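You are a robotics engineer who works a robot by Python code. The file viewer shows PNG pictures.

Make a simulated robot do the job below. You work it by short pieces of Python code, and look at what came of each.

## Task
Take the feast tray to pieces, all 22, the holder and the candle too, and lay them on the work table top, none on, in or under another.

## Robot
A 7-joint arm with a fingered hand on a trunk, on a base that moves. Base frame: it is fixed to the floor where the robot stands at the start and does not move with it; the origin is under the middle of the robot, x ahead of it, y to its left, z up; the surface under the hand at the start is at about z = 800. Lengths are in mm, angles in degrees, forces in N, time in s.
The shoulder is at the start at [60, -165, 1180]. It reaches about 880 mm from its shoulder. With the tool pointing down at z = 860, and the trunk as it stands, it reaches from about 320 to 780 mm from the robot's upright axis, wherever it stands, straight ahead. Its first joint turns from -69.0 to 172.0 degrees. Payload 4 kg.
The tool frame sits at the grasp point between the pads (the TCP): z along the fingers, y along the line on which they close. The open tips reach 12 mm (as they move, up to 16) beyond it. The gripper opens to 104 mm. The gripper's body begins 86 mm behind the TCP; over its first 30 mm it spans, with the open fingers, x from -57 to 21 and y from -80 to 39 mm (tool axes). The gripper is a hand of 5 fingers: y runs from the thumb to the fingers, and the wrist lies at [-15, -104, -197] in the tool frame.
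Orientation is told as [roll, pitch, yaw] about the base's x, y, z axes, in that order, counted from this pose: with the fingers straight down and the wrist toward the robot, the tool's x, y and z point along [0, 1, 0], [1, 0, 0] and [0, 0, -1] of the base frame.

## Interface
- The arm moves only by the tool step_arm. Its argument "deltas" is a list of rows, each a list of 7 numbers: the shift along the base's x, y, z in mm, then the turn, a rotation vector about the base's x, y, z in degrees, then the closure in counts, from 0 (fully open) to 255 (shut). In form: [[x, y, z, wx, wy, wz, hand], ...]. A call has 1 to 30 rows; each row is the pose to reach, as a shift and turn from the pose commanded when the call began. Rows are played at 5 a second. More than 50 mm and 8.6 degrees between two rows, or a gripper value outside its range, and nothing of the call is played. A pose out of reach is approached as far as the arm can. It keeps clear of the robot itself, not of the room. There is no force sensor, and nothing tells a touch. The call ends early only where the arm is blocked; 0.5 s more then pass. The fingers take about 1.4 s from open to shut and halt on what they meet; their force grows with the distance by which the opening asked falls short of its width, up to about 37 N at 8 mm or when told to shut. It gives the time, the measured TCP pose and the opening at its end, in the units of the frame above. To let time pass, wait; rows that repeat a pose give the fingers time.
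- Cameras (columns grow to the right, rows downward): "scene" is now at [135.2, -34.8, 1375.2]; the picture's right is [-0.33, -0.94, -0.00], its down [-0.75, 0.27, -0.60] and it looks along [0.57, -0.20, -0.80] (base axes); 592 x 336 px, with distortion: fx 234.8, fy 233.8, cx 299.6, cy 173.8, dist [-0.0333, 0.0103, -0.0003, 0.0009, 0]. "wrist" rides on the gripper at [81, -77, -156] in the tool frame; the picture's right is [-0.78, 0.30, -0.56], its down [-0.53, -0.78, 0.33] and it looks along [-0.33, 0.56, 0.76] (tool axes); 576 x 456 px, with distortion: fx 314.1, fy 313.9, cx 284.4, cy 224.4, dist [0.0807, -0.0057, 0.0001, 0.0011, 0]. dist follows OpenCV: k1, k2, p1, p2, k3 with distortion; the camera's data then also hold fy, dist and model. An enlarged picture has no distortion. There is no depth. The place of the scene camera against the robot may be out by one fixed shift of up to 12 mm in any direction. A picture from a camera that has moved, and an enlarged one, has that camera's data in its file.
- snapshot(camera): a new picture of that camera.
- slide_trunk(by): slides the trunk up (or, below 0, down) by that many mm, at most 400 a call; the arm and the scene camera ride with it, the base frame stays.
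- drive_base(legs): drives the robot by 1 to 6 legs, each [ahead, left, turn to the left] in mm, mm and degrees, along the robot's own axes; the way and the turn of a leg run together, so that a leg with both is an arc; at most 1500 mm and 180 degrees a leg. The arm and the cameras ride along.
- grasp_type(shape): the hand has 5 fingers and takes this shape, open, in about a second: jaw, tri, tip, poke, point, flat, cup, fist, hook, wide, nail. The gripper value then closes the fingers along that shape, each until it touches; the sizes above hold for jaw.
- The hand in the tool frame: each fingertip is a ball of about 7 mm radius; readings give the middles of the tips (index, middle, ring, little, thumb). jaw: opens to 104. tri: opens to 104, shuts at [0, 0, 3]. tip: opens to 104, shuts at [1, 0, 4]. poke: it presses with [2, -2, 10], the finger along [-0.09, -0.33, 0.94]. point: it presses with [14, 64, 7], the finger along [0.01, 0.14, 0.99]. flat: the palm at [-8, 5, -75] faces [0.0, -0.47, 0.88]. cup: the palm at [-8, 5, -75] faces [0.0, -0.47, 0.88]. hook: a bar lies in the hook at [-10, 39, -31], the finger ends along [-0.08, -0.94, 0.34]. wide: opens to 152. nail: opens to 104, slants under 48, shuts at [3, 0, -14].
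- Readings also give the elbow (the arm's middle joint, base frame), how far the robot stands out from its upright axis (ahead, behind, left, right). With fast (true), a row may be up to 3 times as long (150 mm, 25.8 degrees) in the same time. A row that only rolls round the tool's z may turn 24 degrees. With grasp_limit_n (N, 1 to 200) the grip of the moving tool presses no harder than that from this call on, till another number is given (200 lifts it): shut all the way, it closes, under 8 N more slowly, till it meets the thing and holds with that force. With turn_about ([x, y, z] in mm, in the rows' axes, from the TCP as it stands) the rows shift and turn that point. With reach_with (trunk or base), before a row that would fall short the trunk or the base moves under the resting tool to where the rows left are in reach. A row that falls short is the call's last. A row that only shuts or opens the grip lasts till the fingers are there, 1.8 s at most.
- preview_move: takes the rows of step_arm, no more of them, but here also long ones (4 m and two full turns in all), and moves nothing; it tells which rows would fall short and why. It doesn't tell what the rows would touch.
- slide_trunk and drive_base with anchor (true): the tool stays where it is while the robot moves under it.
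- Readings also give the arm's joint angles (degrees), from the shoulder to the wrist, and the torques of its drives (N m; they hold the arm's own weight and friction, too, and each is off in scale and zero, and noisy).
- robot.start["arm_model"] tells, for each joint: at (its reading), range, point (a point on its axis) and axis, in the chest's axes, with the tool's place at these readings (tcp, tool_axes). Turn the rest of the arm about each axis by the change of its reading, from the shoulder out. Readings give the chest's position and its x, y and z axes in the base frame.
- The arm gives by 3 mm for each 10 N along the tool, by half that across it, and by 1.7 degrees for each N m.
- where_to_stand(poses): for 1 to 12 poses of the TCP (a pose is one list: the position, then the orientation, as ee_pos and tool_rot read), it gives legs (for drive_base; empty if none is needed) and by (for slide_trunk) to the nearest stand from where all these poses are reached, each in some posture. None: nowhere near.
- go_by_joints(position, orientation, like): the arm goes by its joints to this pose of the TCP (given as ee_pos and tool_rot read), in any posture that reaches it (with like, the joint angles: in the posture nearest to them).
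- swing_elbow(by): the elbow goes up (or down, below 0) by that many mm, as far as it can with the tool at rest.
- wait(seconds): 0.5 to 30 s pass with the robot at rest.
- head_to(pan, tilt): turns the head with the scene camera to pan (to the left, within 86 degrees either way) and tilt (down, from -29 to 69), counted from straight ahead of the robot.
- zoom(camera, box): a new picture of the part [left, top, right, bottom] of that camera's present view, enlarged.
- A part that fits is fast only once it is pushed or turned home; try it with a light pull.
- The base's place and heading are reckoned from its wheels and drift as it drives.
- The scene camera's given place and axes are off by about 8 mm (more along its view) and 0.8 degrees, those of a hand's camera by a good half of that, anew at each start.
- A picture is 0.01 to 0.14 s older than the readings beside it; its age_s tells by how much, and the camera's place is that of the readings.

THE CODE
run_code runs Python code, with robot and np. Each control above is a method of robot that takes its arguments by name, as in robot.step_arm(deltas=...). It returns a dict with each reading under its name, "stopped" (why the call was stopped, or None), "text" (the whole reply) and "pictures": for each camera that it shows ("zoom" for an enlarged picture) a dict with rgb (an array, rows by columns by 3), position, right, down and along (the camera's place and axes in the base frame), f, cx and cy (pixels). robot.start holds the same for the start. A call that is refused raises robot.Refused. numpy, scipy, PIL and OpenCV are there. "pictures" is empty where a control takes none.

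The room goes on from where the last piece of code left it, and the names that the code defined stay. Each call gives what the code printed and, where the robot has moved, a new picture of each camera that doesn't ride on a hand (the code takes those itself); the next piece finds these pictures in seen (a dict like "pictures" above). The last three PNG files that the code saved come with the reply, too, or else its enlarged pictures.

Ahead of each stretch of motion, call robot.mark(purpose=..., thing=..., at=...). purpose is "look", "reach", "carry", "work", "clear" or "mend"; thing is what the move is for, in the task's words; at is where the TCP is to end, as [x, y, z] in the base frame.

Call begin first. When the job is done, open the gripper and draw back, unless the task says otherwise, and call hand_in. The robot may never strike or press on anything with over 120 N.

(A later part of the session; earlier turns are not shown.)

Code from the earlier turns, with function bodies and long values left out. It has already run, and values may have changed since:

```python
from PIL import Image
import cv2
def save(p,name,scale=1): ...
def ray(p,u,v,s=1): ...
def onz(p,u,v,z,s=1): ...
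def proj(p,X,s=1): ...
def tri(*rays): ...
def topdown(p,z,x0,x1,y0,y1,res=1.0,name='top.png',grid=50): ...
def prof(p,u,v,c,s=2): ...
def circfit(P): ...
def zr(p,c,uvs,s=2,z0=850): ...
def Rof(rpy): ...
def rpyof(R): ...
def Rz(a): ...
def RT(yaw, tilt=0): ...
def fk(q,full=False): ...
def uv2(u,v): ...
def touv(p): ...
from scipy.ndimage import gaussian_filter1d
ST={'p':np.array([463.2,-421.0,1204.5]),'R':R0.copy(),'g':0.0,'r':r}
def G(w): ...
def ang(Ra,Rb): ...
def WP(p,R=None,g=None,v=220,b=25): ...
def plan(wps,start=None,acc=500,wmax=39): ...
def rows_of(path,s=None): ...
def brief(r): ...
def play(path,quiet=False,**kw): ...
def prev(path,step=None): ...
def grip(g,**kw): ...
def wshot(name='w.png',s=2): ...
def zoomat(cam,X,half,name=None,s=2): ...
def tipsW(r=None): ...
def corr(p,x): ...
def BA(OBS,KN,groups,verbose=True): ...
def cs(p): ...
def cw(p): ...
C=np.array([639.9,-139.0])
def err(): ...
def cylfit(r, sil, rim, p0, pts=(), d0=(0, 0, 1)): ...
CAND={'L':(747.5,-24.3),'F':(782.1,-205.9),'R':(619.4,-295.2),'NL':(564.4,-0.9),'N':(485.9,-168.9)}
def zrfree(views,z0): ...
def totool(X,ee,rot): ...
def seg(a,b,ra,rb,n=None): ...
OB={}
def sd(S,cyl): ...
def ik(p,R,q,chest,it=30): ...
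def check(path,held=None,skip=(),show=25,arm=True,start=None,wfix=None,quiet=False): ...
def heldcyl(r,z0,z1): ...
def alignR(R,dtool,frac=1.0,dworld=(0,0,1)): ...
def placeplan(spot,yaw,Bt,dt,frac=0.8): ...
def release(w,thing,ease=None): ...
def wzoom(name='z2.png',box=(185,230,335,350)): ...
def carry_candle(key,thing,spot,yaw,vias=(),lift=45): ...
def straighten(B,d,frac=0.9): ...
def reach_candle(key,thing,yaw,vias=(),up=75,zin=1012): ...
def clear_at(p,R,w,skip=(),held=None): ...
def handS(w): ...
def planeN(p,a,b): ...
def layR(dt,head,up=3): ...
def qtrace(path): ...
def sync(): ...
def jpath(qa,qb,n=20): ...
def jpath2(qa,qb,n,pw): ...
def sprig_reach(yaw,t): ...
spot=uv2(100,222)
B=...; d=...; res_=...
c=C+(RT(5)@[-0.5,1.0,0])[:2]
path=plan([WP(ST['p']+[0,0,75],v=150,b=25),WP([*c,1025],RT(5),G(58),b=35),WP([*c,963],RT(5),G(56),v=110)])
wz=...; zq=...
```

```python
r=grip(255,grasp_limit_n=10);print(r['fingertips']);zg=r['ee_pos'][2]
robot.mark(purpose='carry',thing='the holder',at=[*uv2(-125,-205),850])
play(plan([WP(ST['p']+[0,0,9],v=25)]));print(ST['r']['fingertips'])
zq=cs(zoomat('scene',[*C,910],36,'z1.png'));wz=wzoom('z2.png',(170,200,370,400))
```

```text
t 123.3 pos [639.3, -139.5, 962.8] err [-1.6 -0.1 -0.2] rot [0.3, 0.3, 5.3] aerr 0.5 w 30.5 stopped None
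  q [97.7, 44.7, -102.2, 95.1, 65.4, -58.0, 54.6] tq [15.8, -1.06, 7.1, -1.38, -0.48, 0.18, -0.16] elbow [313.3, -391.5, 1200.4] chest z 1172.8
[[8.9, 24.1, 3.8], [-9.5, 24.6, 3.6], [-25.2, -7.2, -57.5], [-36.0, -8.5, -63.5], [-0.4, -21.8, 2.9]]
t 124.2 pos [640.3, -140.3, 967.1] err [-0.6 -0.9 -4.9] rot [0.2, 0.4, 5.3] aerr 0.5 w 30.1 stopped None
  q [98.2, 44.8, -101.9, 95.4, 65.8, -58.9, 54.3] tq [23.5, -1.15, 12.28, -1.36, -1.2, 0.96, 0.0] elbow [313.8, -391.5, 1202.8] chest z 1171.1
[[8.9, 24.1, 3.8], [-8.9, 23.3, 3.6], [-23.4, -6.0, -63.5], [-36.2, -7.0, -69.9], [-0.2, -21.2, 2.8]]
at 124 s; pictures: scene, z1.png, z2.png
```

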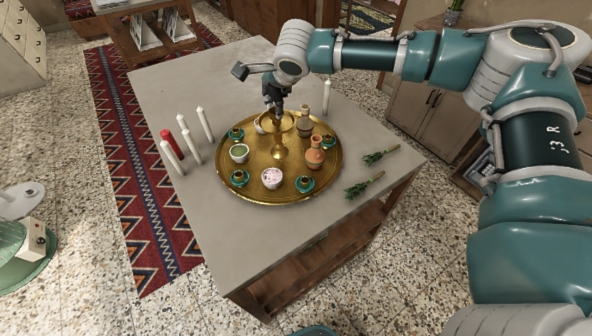

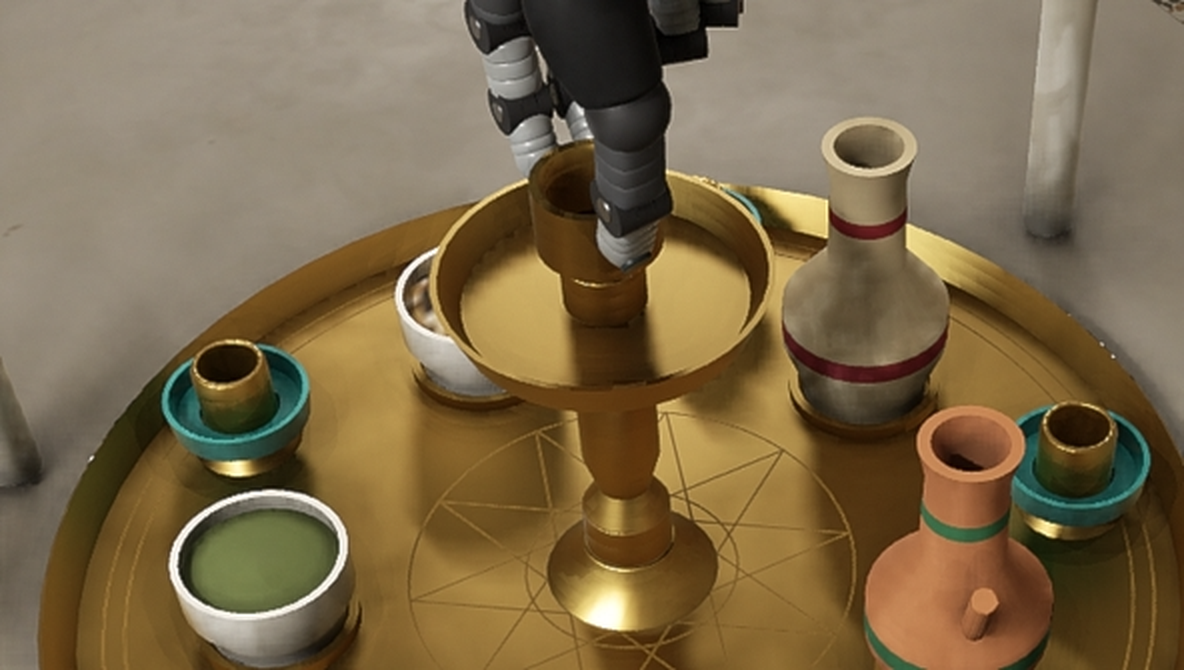

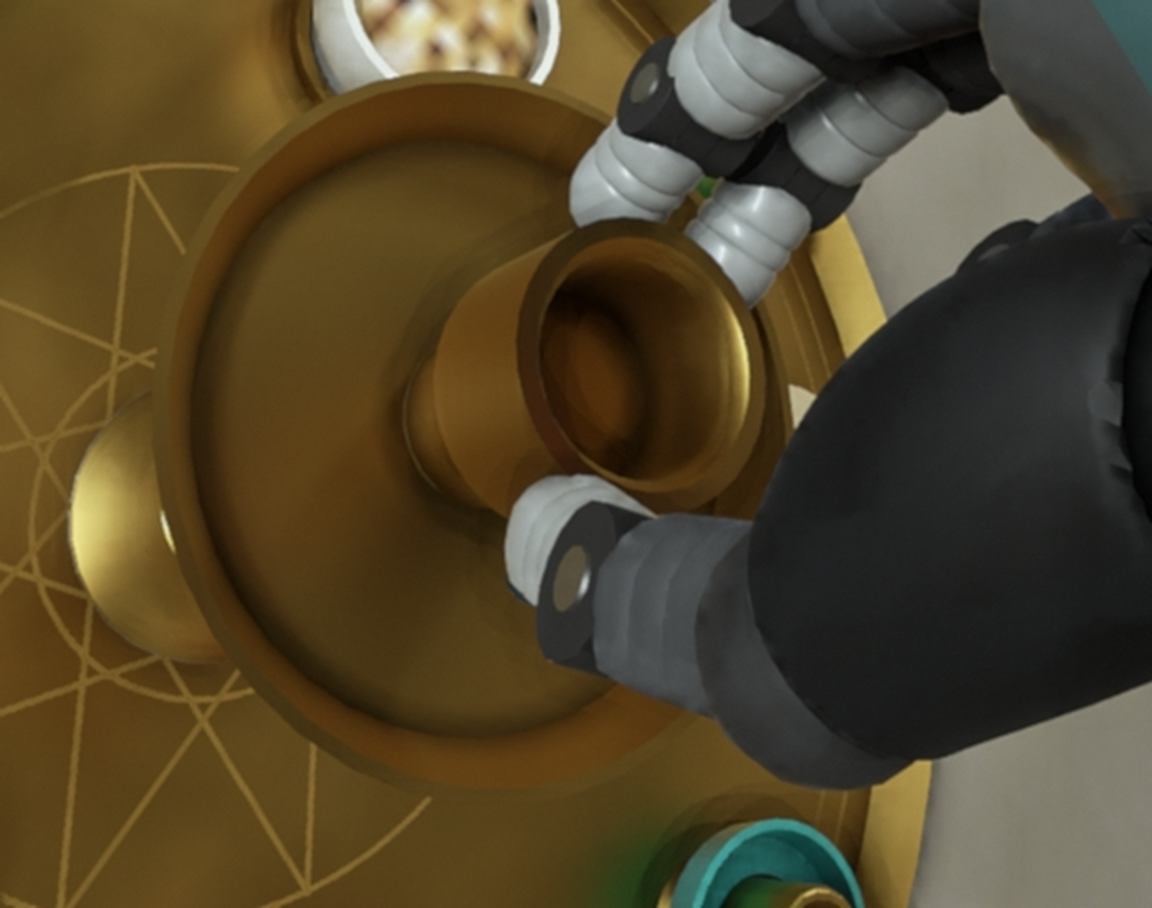

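```python
AX=np.array([641.3,-139.4])
def turnpath(da,dz=0,step=7.5,ax=None):
    ax=AX if ax is None else ax
    n=max(int(np.ceil(abs(da)/step)),1);out=[]
    for t in np.linspace(0,1,n+1)[1:]:
        Rr=Rz(da*t);c3=np.r_[ax,0];out.append((c3+Rr@(ST['p']-c3)+[0,0,dz*t],Rr@ST['R'],ST['g']))
    return out
for da in (60,90,120,150,-45,-75,-105):
    print(da,end=' ');prev(turnpath(da,step=10))
robot.mark(purpose='work',thing='the holder',at=[*C,967])
play([(ST['p']+[0,0,-4.5],ST['R'],255)]+[(p+[0,0,-4.5],R,g) for p,R,g in turnpath(30,step=5)]);print(ST['r']['fingertips'])
zq=cs(zoomat('scene',[*C,910],36,'z1.png'));wz=wzoom('z2.png',(170,200,370,400))
```

```text
60 preview: 6 rows; every row is in reach
90 preview: 9 rows; every row is in reach
120 preview: 12 rows; every row is in reach
150 preview: 15 rows; would fall short: row 14, 15 (row 14: joint 6 at its end (1 is at the shoulder); short by 2.0 mm and 12.0 degrees; no clear posture reaches the last pose from here; it does with the base 100.0 mm ahead and 0.0 to the left; it does with the tool turned by [-13.0, -27.0, 0.0] degrees about the base axes; with reach_with the robot looks for a place from which the rows are in reach)
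-45 preview: 5 rows; every row is in reach
-75 preview: 8 rows; every row is in reach
-105 preview: 11 rows; every row is in reach
t 126.0 pos [640.4, -140.6, 967.0] err [-0.6 -1.  -0.5] rot [-0.2, 0.2, 35.3] aerr 0.4 w 30.1 stopped None
  q [96.4, 47.2, -99.2, 88.3, 89.8, -49.0, 7.1] tq [17.11, -1.93, 8.96, 0.08, 0.44, 0.94, 0.03] elbow [303.2, -400.8, 1189.1] chest z 1165.5
[[8.9, 24.1, 3.8], [-8.8, 23.5, 3.9], [-25.6, -4.8, -64.9], [-36.8, -5.4, -69.9], [-0.8, -21.1, 2.7]]
at 126 s; pictures: scene, z1.png, z2.png
```

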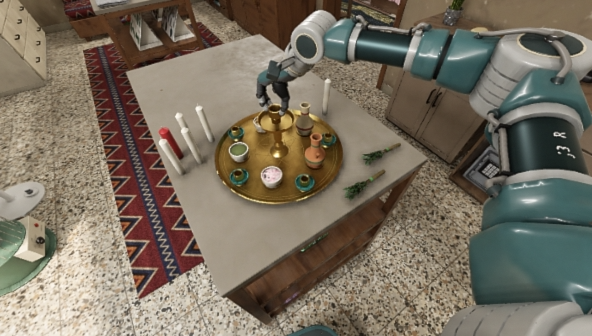

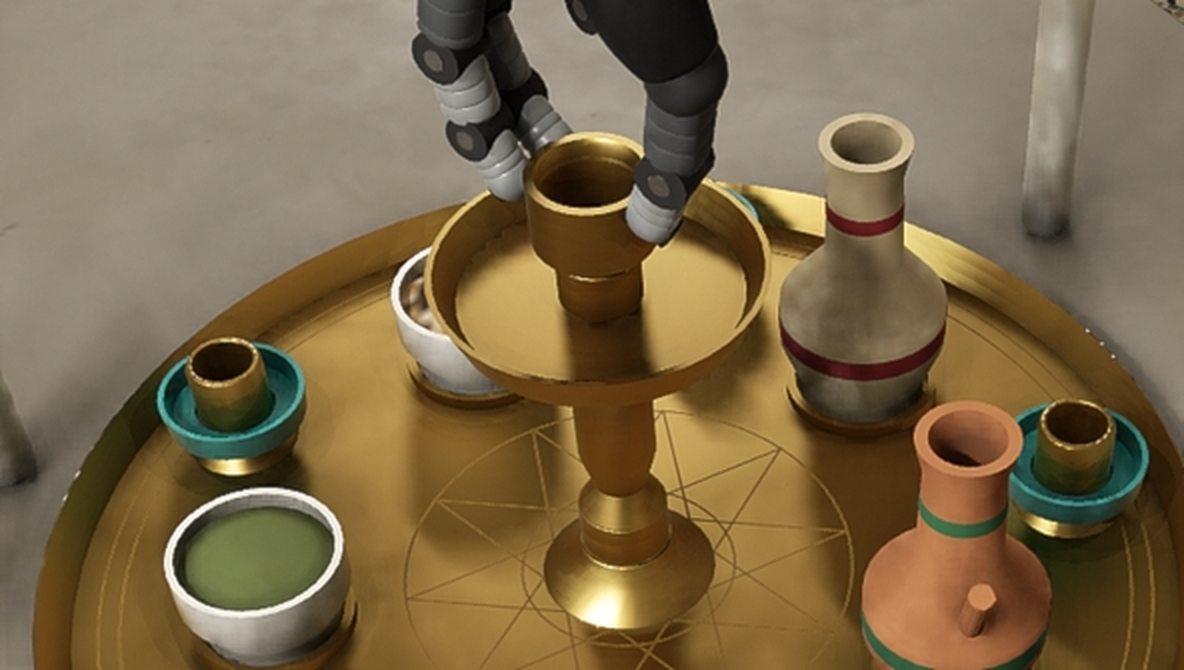

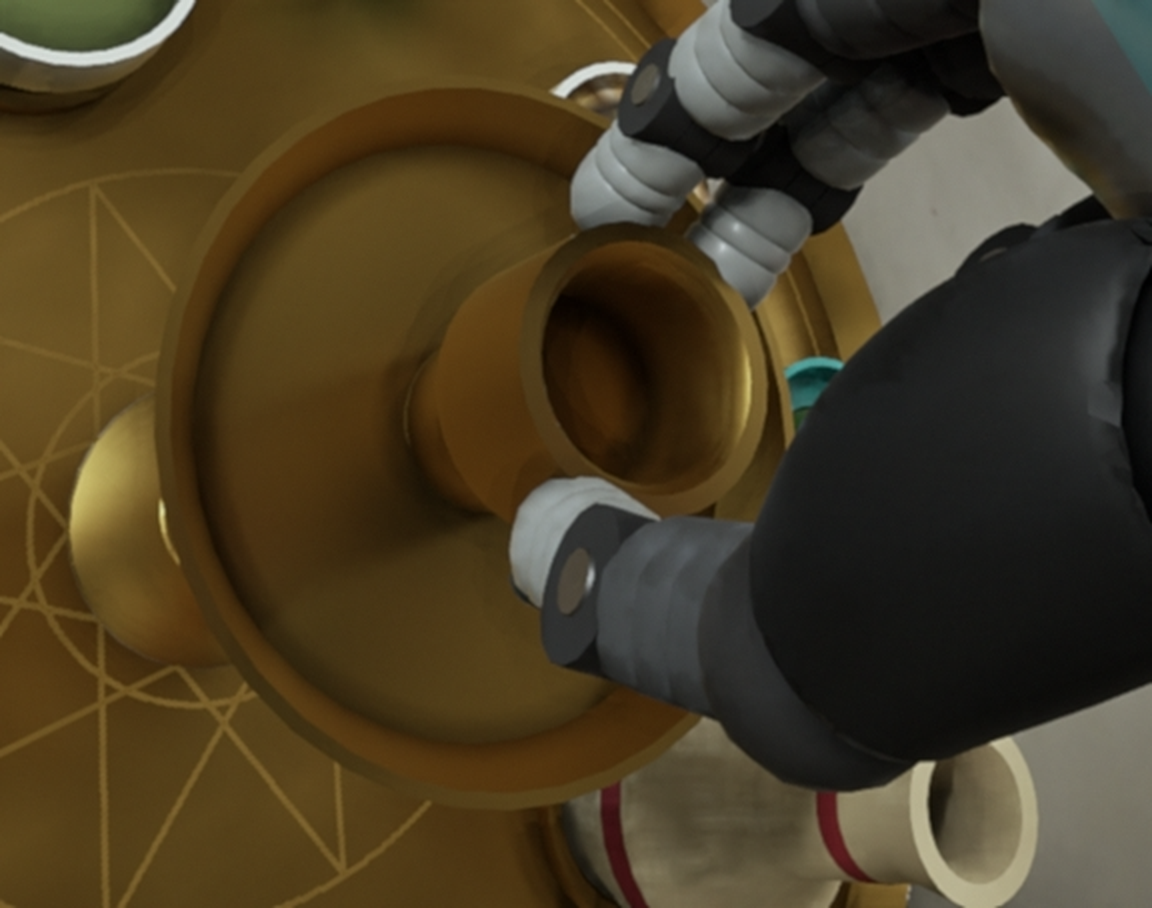

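```python
def closeups(tag):
    a=cw(robot.zoom(camera='wrist',box=[235,240,330,320])['pictures']['zoom'])
    b=cs(zoomat('scene',[*C,940],16));c_=cs(zoomat('scene',[*C,835],16))
    CU[tag]=(a,b,c_);return a,b,c_
def stack(ims,name,s=2,axis=1):
    Image.fromarray(np.concatenate([i['rgb'] if isinstance(i,dict) else i for i in ims],axis)).resize((lambda a:(int(a.shape[1]*s),int(a.shape[0]*s)))(np.concatenate([i['rgb'] if isinstance(i,dict) else i for i in ims],axis)),Image.LANCZOS).save(name)
CU={}
closeups('30')
play(turnpath(53,dz=0.8,step=7));print(ST['r']['fingertips'])
closeups('83')
stack([CU['30'][0],CU['83'][0]],'z1.png',1.4);stack([CU['30'][1],CU['83'][1]],'z2.png',1.4);stack([CU['30'][2],CU['83'][2]],'z3.png',1.4)
```

```text
t 128.0 pos [642.7, -139.3, 968.3] err [1.4 0.5 0. ] rot [-0.5, -0.1, 88.1] aerr 0.5 w 29.1 stopped None
  q [87.8, 36.4, -84.7, 59.9, 120.2, -76.7, -68.3] tq [20.32, -1.27, 7.76, 0.71, 1.4, -0.44, 0.06] elbow [343.0, -350.5, 1155.3] chest z 1165.7
[[8.0, 23.0, 3.8], [-8.6, 22.7, 4.4], [-25.6, -4.8, -64.9], [-36.8, -5.4, -69.9], [-0.3, -23.8, 2.7]]
at 128 s; pictures: scene, z1.png, z2.png, z3.png
```

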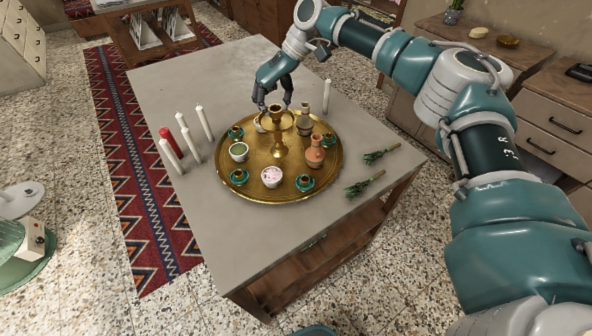

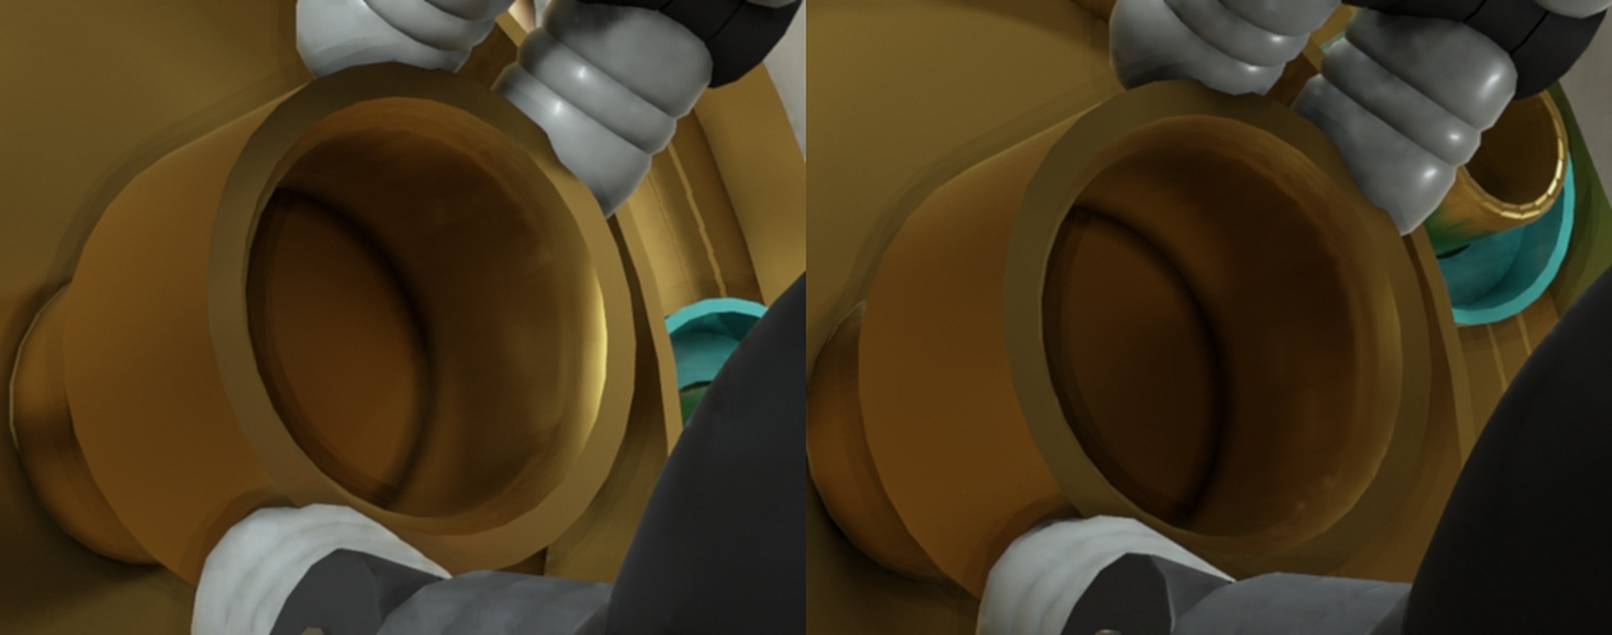

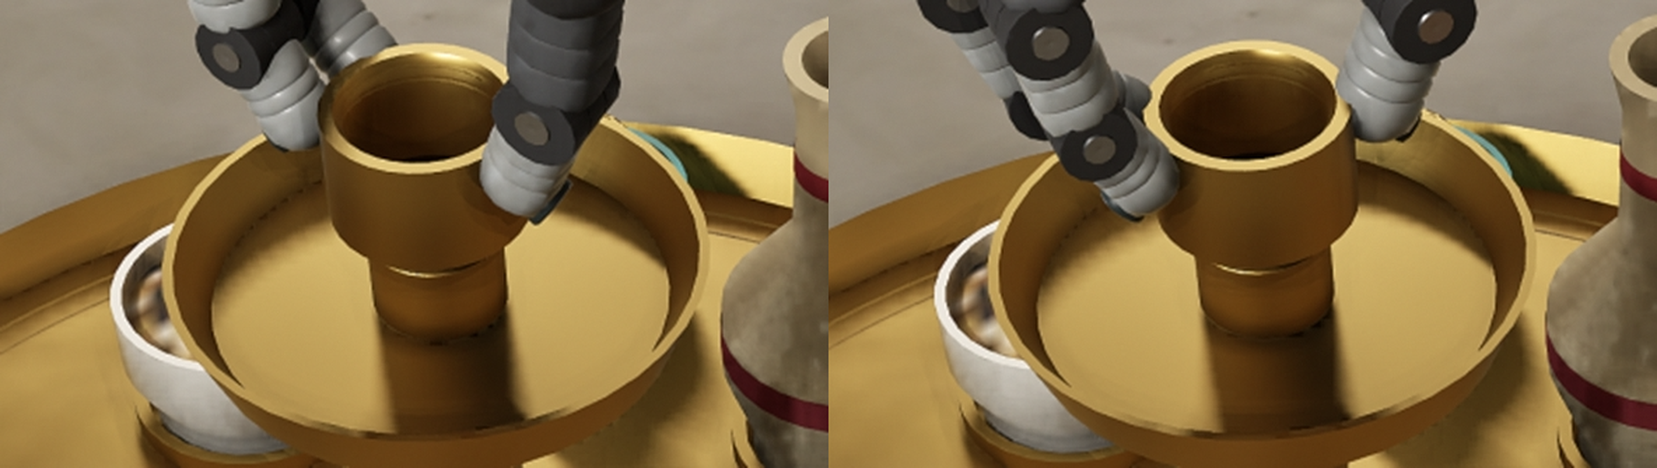

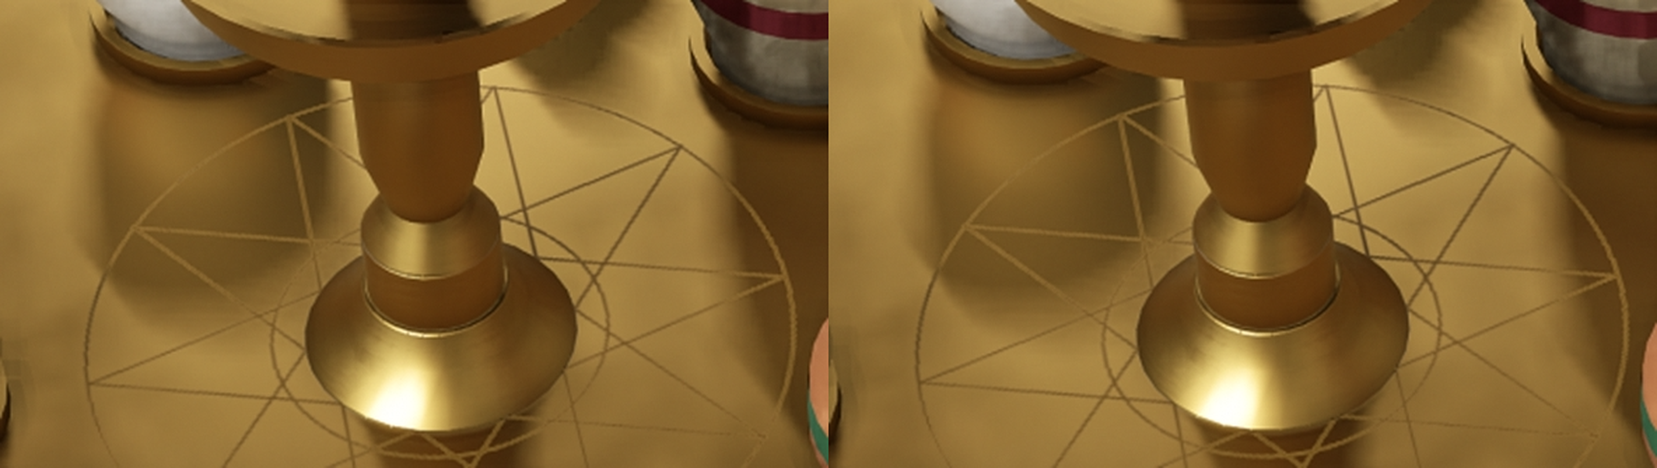

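```python
def shift(a,b,box):
    x0,y0,x1,y1=box
    A=cv2.cvtColor(a['rgb'],cv2.COLOR_RGB2GRAY).astype(np.float32);B_=cv2.cvtColor(b['rgb'],cv2.COLOR_RGB2GRAY).astype(np.float32)
    k=4;A=cv2.resize(A,None,fx=k,fy=k,interpolation=cv2.INTER_CUBIC);B_=cv2.resize(B_,None,fx=k,fy=k,interpolation=cv2.INTER_CUBIC)
    m=14*k;t=A[y0*k:y1*k,x0*k:x1*k];ys=max(y0*k-m,0);xs=max(x0*k-m,0);s=B_[ys:y1*k+m,xs:x1*k+m]
    r_=cv2.matchTemplate(s,t,cv2.TM_CCOEFF_NORMED);_,mx,_,l=cv2.minMaxLoc(r_);return (l[0]+xs-x0*k)/k,(l[1]+ys-y0*k)/k,round(mx,2)
a,b=CU['30'][1],CU['83'][1];print('px/mm',np.diff(proj(a,[[*C,960],[*C,961]]),axis=0))
for nm,box in [('holder rim front',(275,105,325,130)),('holder rim back',(280,22,330,42)),('cup bottom/line',(275,178,335,205)),('neck foot',(275,228,345,250)),('dish rim',(200,285,400,330)),('dish left',(110,170,150,240)),('jug',(540,20,585,90))]:
    print(nm,shift(a,b,box))
def crop(p,box,k): return cv2.resize(p['rgb'][box[1]:box[3],box[0]:box[2]],None,fx=k,fy=k,interpolation=cv2.INTER_CUBIC)
stack([crop(a,(220,20,400,260),4),crop(b,(220,20,400,260),4)],'z1.png',1)
a,b=CU['30'][2],CU['83'][2]
stack([crop(a,(210,60,420,320),3.5),crop(b,(210,60,420,320),3.5)],'z2.png',1)
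```

```text
px/mm [[-0.3 -3.2]]
holder rim front (-1.0, -2.0, 0.99)
holder rim back (0.75, -2.5, 0.93)
cup bottom/line (-1.25, -1.75, 0.97)
neck foot (-1.25, -1.25, 0.97)
dish rim (-1.5, -0.75, 0.99)
dish left (-2.25, -1.75, 0.99)
jug (-1.75, -1.75, 0.92)
at 128 s; pictures: z1.png, z2.png
```

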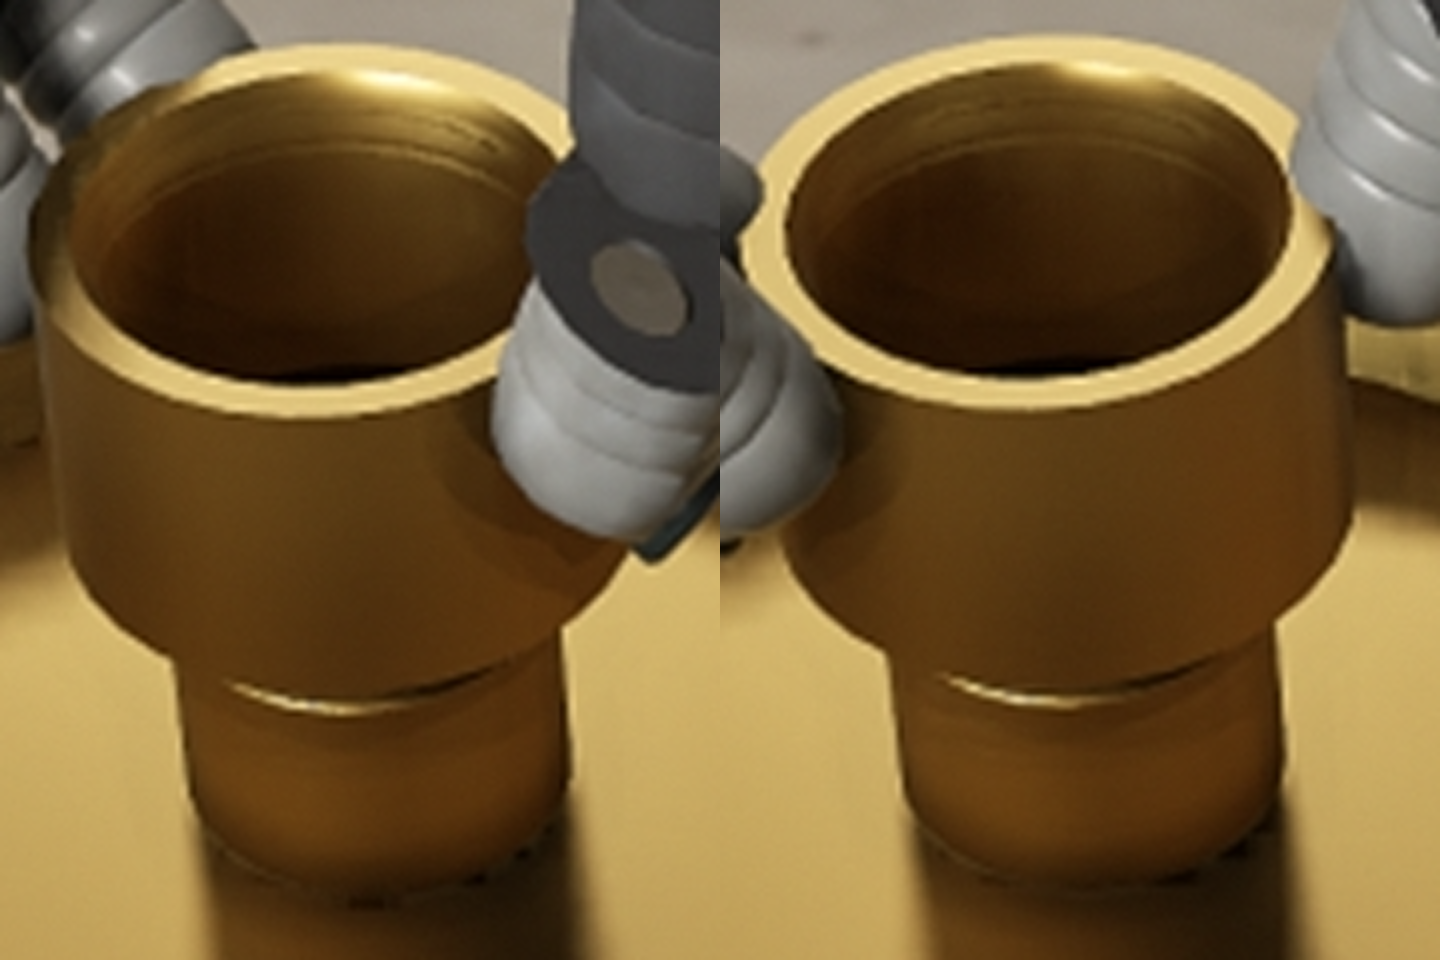

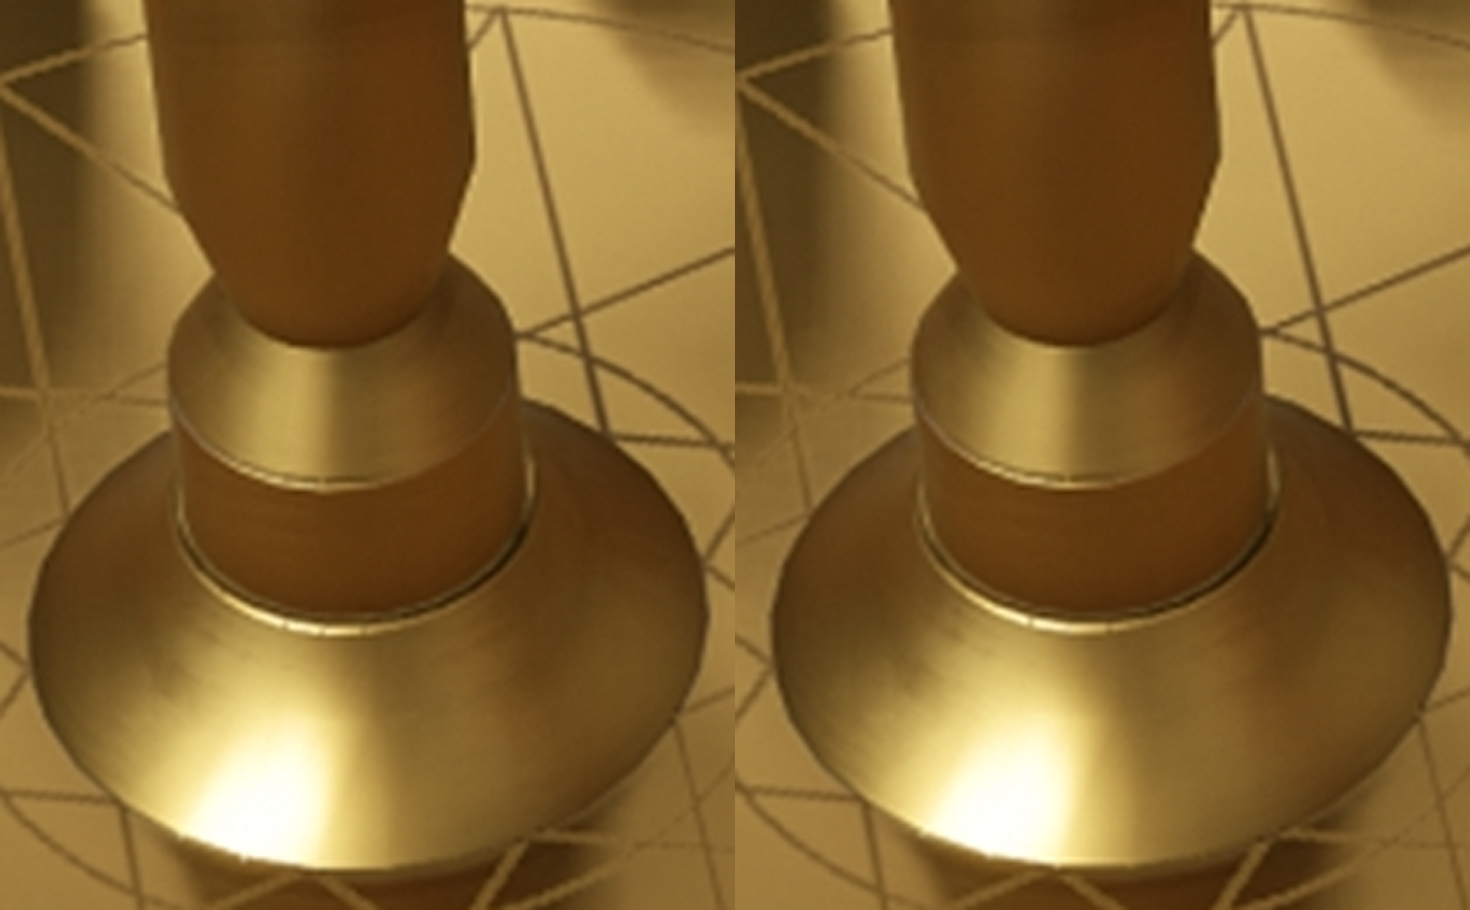

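```python
play(plan([WP(ST['p']+[0,0,4],v=20)]));print(ST['r']['fingertips'])
closeups('83p');a,b=CU['83'][1],CU['83p'][1]
for nm,box in [('holder rim front',(275,105,325,130)),('cup bottom/line',(275,178,335,205)),('neck foot',(275,228,345,250)),('dish rim',(200,285,400,330)),('jug',(540,20,585,90))]:
    print(nm,shift(a,b,box))
stack([a,b],'z1.png',1.4)
```

```text
t 128.6 pos [642.6, -139.3, 968.7] err [ 1.3  0.5 -3.6] rot [-0.1, -0.2, 88.2] aerr 0.3 w 29.1 stopped None
  q [87.9, 36.3, -84.7, 59.9, 120.2, -76.9, -68.1] tq [23.68, -1.55, 9.56, 1.28, 1.67, -0.13, 0.13] elbow [346.3, -351.6, 1156.4] chest z 1165.6
[[8.0, 23.0, 3.8], [-9.2, 23.4, 4.6], [-25.6, -4.8, -64.9], [-36.8, -5.4, -69.9], [-1.2, -23.4, 3.1]]
holder rim front (-1.5, -0.25, 1.0)
cup bottom/line (-0.75, 0.0, 0.98)
neck foot (-1.5, -0.25, 0.99)
dish rim (-1.5, -0.25, 1.0)
jug (-1.0, -0.25, 0.99)
at 129 s; pictures: scene, z1.png
```

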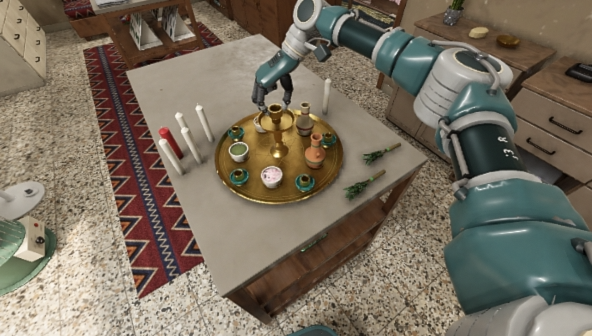

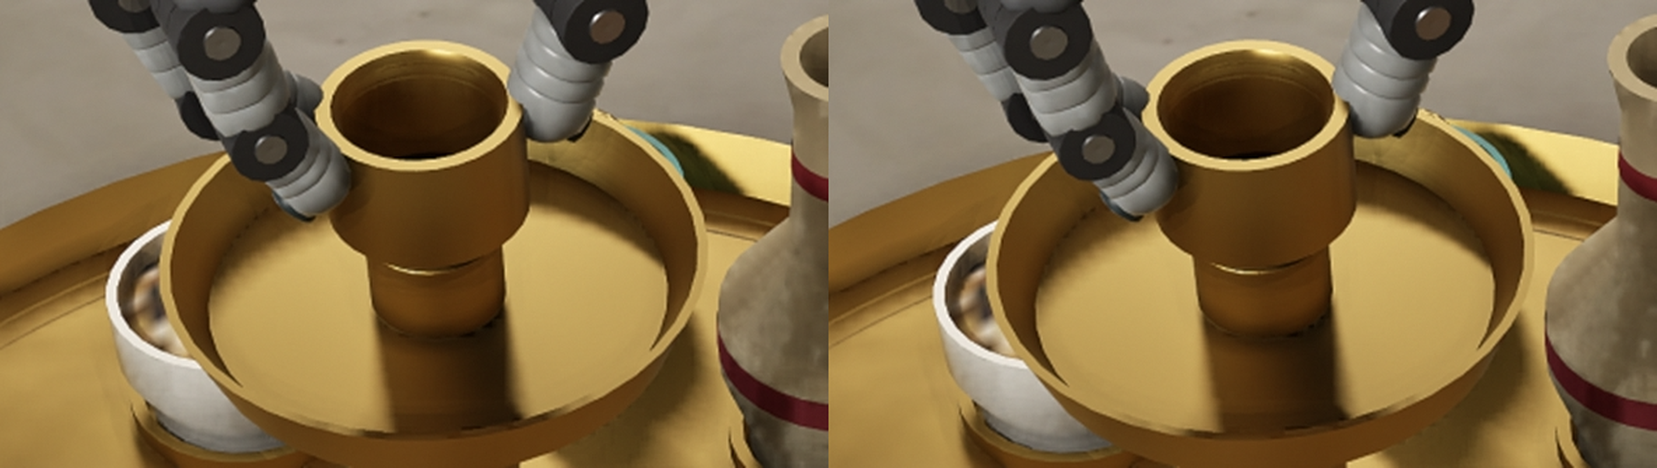

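```python
from scipy.ndimage import map_coordinates,gaussian_filter
def edgeprof(p,c,z,r0,r1,angs):
    g=gaussian_filter(p['rgb'].astype(float).sum(2),0.8);rs=np.linspace(r0,r1,80);out=[]
    for a in angs:
        X=np.c_[c[0]+rs*np.cos(np.radians(a)),c[1]+rs*np.sin(np.radians(a)),np.full(80,z)]
        uv=proj(p,X);v=map_coordinates(g,[uv[:,1],uv[:,0]],order=3,mode='nearest');gr=np.abs(np.gradient(gaussian_filter1d(v,2)))
        i=int(np.argmax(gr[3:-3]))+3;wv=gr[max(i-6,0):i+7]**3;out.append((rs[max(i-6,0):i+7]*wv).sum()/wv.sum())
    return np.array(out)
import matplotlib
matplotlib.use('Agg');import matplotlib.pyplot as plt
fig,axs=plt.subplots(3,1,figsize=(12,9))
for ax_,(tag,yaw,uvs) in zip(axs,[('30',35.3,[(246,265),(410,96),(607,340),(440,519),(290,440),(310,128)]),('83',88.1,[(234,290),(395,114),(596,350),(430,538),(280,460),(300,146)]),('83p',88.2,[(234,290),(395,114),(596,350),(430,538),(280,460),(300,146)])]):
    p=CU[tag][0];c0,r0,_=circfit([onz(p,*uv,971.5,1.4) for uv in uvs]);angs=np.arange(0,360,1.0)+yaw
    for it in range(3):
        rr=edgeprof(p,c0,971.5,r0-1.3,r0+1.3,angs);P=np.c_[c0[0]+rr*np.cos(np.radians(angs)),c0[1]+rr*np.sin(np.radians(angs))];c0,r0,_=circfit(P)
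    rr=edgeprof(p,c0,971.5,r0-1.0,r0+1.0,angs);hp=np.clip(rr-gaussian_filter1d(rr,10,mode='wrap'),-0.15,0.15)
    F=[(hp*np.exp(-1j*n*np.radians(angs-yaw))).mean() for n in range(10,50)];n=int(np.argmax(np.abs(F)))+10
    print(tag,c0,r0,'N',n,'amp',round(abs(F[n-10]),3),'vertex angle in hand frame',round((-np.degrees(np.angle(F[n-10]))/n)%(360/n),1))
    ax_.plot(angs-yaw,hp)
fig.savefig('f.png',dpi=80)
```

```text
Traceback (most recent call last):
  File "code70", line 9, in <module>
    import matplotlib
ModuleNotFoundError: No module named 'matplotlib'
at 129 s; pictures: none, as the robot has not moved
```

```python
def facet(p,uvs,z,ref,s=1.4,amin=0,amax=360,top=3):
    c0,r0,_=circfit([onz(p,*uv,z,s) for uv in uvs]);angs=np.arange(amin,amax,1.0)+ref
    for it in range(3):
        rr=edgeprof(p,c0,z,r0-1.3,r0+1.3,angs);P=np.c_[c0[0]+rr*np.cos(np.radians(angs)),c0[1]+rr*np.sin(np.radians(angs))];c0,r0,_=circfit(P)
    rr=edgeprof(p,c0,z,r0-1.0,r0+1.0,angs);hp=np.clip(rr-gaussian_filter1d(rr,8,mode='nearest'),-0.12,0.12)
    ns=np.arange(12,50);F=np.array([(hp*np.exp(-1j*n*np.radians(angs-ref))).mean() for n in ns])
    return c0.round(1),r0,[(int(ns[i]),round(float(abs(F[i])),3),round(float((-np.degrees(np.angle(F[i]))/ns[i])%(360/ns[i])),1)) for i in np.argsort(-np.abs(F))[:top]]
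for tag,yaw,uvs in [('30',35.3,[(246,265),(410,96),(607,340),(440,519),(290,440),(310,128)]),('83',88.1,[(234,290),(395,114),(596,350),(430,538),(280,460),(300,146)]),('83p',88.2,[(234,290),(395,114),(596,350),(430,538),(280,460),(300,146)])]:
    print(tag,'hand frame',facet(CU[tag][0],uvs,971.5,yaw))
for tag in ('30','83','83p'):
    print(tag,'dish, base frame',facet(CU[tag][1],[(160,270),(705,255),(430,440),(230,385),(630,385)],937,0,amin=70,amax=260))
    print(tag,'holder inner, base frame',facet(CU[tag][1],[(333,108),(508,108),(420,160),(420,53)],971.5,0))
```

```text
30 hand frame (array([ 638.7, -141.9]), 15.9, [(19, 0.011, 0.2), (32, 0.011, 10.7), (16, 0.008, 11.7)])
83 hand frame (array([ 640.6, -143.6]), 15.8, [(16, 0.014, 13.3), (24, 0.012, 9.0), (13, 0.011, 1.2)])
83p hand frame (array([ 640.4, -143.9]), 15.9, [(15, 0.015, 2.2), (18, 0.011, 13.5), (16, 0.01, 14.2)])
30 dish, base frame (array([ 641.2, -139.2]), 52.1, [(41, 0.02, 7.0), (40, 0.019, 2.7), (38, 0.014, 0.7)])
30 holder inner, base frame (array([ 640.3, -138.4]), 15.8, [(16, 0.025, 8.4), (25, 0.012, 11.2), (15, 0.011, 6.6)])
83 dish, base frame (array([ 640.7, -139.3]), 51.9, [(40, 0.024, 2.5), (41, 0.019, 6.6), (33, 0.014, 5.9)])
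83 holder inner, base frame (array([ 640.2, -139.1]), 16.0, [(32, 0.011, 5.5), (12, 0.009, 12.4), (19, 0.007, 7.5)])
83p dish, base frame (array([ 639.1, -139.6]), 50.4, [(40, 0.022, 1.4), (39, 0.021, 6.7), (12, 0.016, 5.0)])
83p holder inner, base frame (array([ 640.2, -139.1]), 16.0, [(32, 0.011, 7.2), (12, 0.009, 14.0), (13, 0.007, 10.2)])
at 129 s; pictures: none, as the robot has not moved
```

```python
AX=np.array([640.2,-139.6])
play(turnpath(30,step=6,ax=ST['p'][:2]+[0,0]));print(ST['r']['fingertips'])
closeups('113');a,b=CU['83p'][1],CU['113'][1]
for nm,box in [('holder rim back',(280,22,330,42)),('holder rim front',(295,105,335,130)),('cup bottom/line',(290,178,345,205)),('neck foot',(275,228,345,250)),('dish rim',(200,285,400,330)),('jug',(540,20,585,90))]:
    print(nm,shift(a,b,box))
stack([a,b],'z1.png',1.4);stack([CU['83p'][0],CU['113'][0]],'z2.png',1.4)
```

```text
t 130.0 pos [641.9, -139.9, 969.6] err [ 0.6 -0.1 -2.7] rot [-0.5, -0.3, 118.3] aerr 0.7 w 28.8 stopped None
  q [88.3, 22.4, -82.5, 35.7, 120.0, -100.8, -101.0] tq [24.99, -1.95, 6.24, 1.12, 1.72, -1.27, 0.07] elbow [380.0, -277.1, 1157.1] chest z 1164.3
[[8.0, 23.0, 3.8], [-8.7, 22.6, 4.1], [-25.6, -4.8, -64.9], [-36.8, -5.4, -69.9], [-0.1, -23.7, 3.5]]
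holder rim back (5.25, -0.75, 0.94)
holder rim front (1.75, 0.0, 0.99)
cup bottom/line (1.75, 0.0, 0.99)
neck foot (2.0, 0.25, 0.99)
dish rim (1.75, 0.5, 0.99)
jug (1.75, 0.0, 0.98)
at 130 s; pictures: scene, z1.png, z2.png
```

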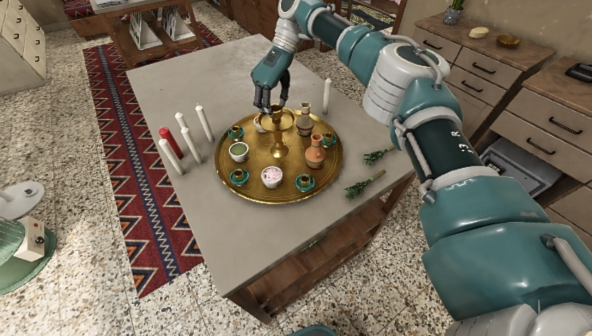

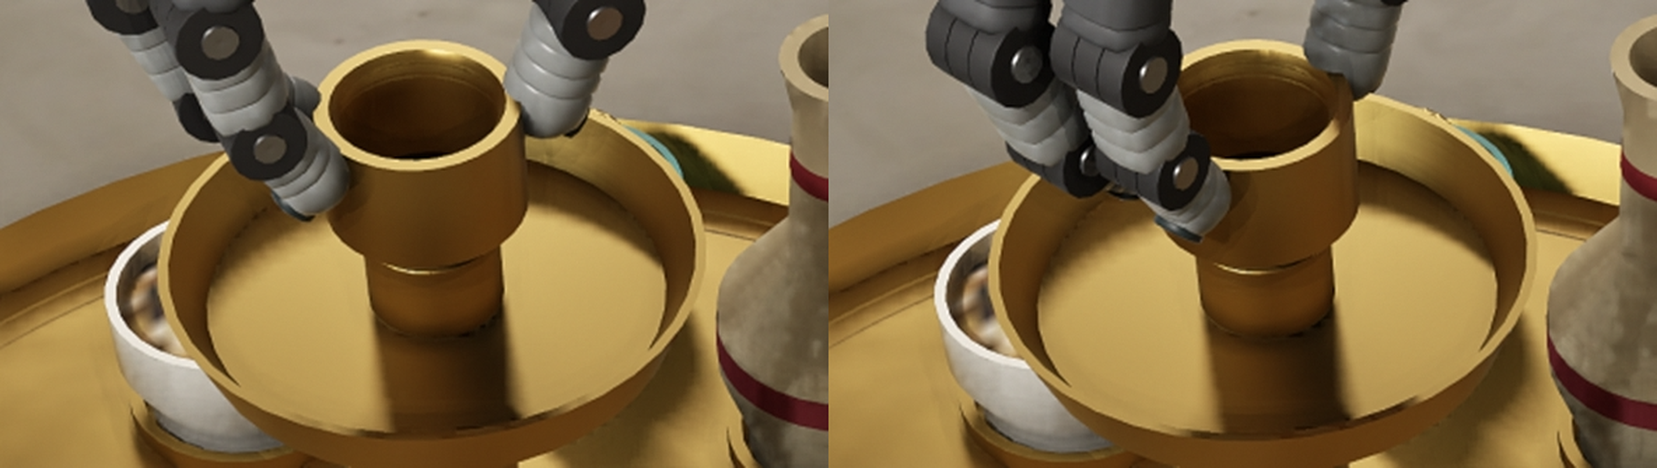

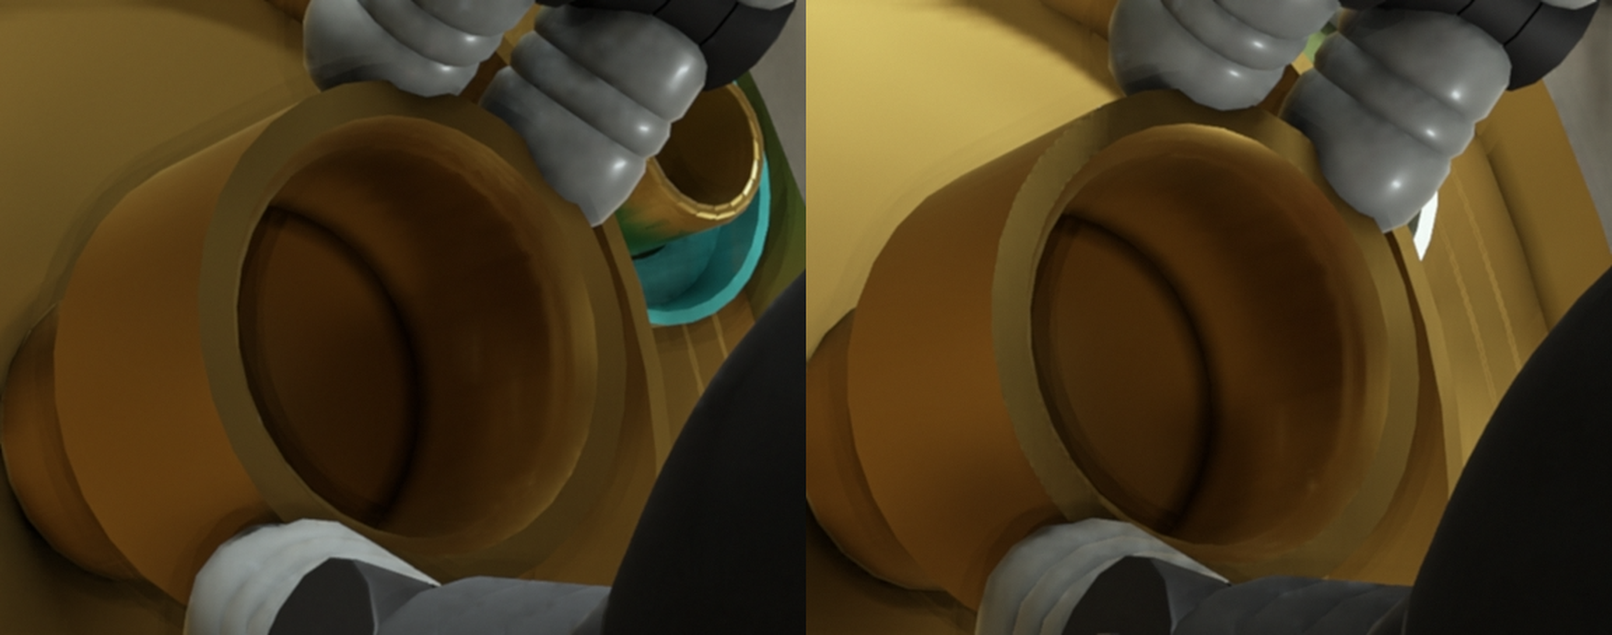

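```python
def jac(q):
    P,Rt,pts,axs=fk(np.array(q),True)
    return np.array([np.r_[np.cross(axs[i],(P-pts[i])/1000),axs[i]] for i in range(7)]).T
def wrench(r1,r0):
    J=jac(r1['joint angles']);dtq=np.array(r1['joint torques'])-np.array(r0['joint torques']);sg=np.array([0.8,0.6,0.4,0.4,0.08,0.08,0.04])
    A=J.T/sg[:,None];W=np.linalg.solve(A.T@A+np.diag([1/20**2]*3+[1/0.5**2]*3),A.T@(dtq/sg))
    return W[:3].round(1).tolist(),W[3:].round(2).tolist()
r1=ST['r'];r0=grip(G(54));print('hand exerts',wrench(r1,r0));print(r0['fingertips'])
closeups('open');stack([CU['113'][0],CU['open'][0]],'z2.png',1.4);stack([CU['113'][1],CU['open'][1]],'z1.png',1.4)
for da in (-150,-170,-190,-210): print(da,end=' ');prev(turnpath(da,step=10,ax=ST['p'][:2]))
```

```text
t 131.7 pos [641.1, -138.6, 974.0] err [-0.2  1.2  1.7] rot [-0.3, -0.2, 118.2] aerr 0.4 w 54.8 stopped None
  q [88.5, 21.9, -82.5, 34.9, 119.9, -101.3, -100.9] tq [21.0, 0.21, 4.31, 0.05, 0.45, -0.2, -0.1] elbow [384.2, -276.6, 1161.2] chest z 1165.9
hand exerts ([-3.5, 2.4, 8.2], [-0.2, 0.17, 0.2])
[[7.7, 34.4, 3.6], [-8.3, 34.6, 3.4], [-24.9, -7.7, -55.0], [-37.0, -8.1, -61.5], [-0.1, -35.2, 2.7]]
-150 preview: 15 rows; every row is in reach
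-170 preview: 17 rows; every row is in reach
-190 preview: 19 rows; would fall short: row 19 (row 19: joint 6 at its end (1 is at the shoulder); short by 2.0 mm and 154.0 degrees; another posture of the arm reaches the last pose; with reach_with the robot looks for a place from which the rows are in reach)
-210 preview: 21 rows; would fall short: row 19, 20, 21 (row 19: joint 6 at its end (1 is at the shoulder); short by 2.0 mm and 154.0 degrees; another posture of the arm reaches the last pose; with reach_with the robot looks for a place from which the rows are in reach)
at 132 s; pictures: scene, z2.png, z1.png
```

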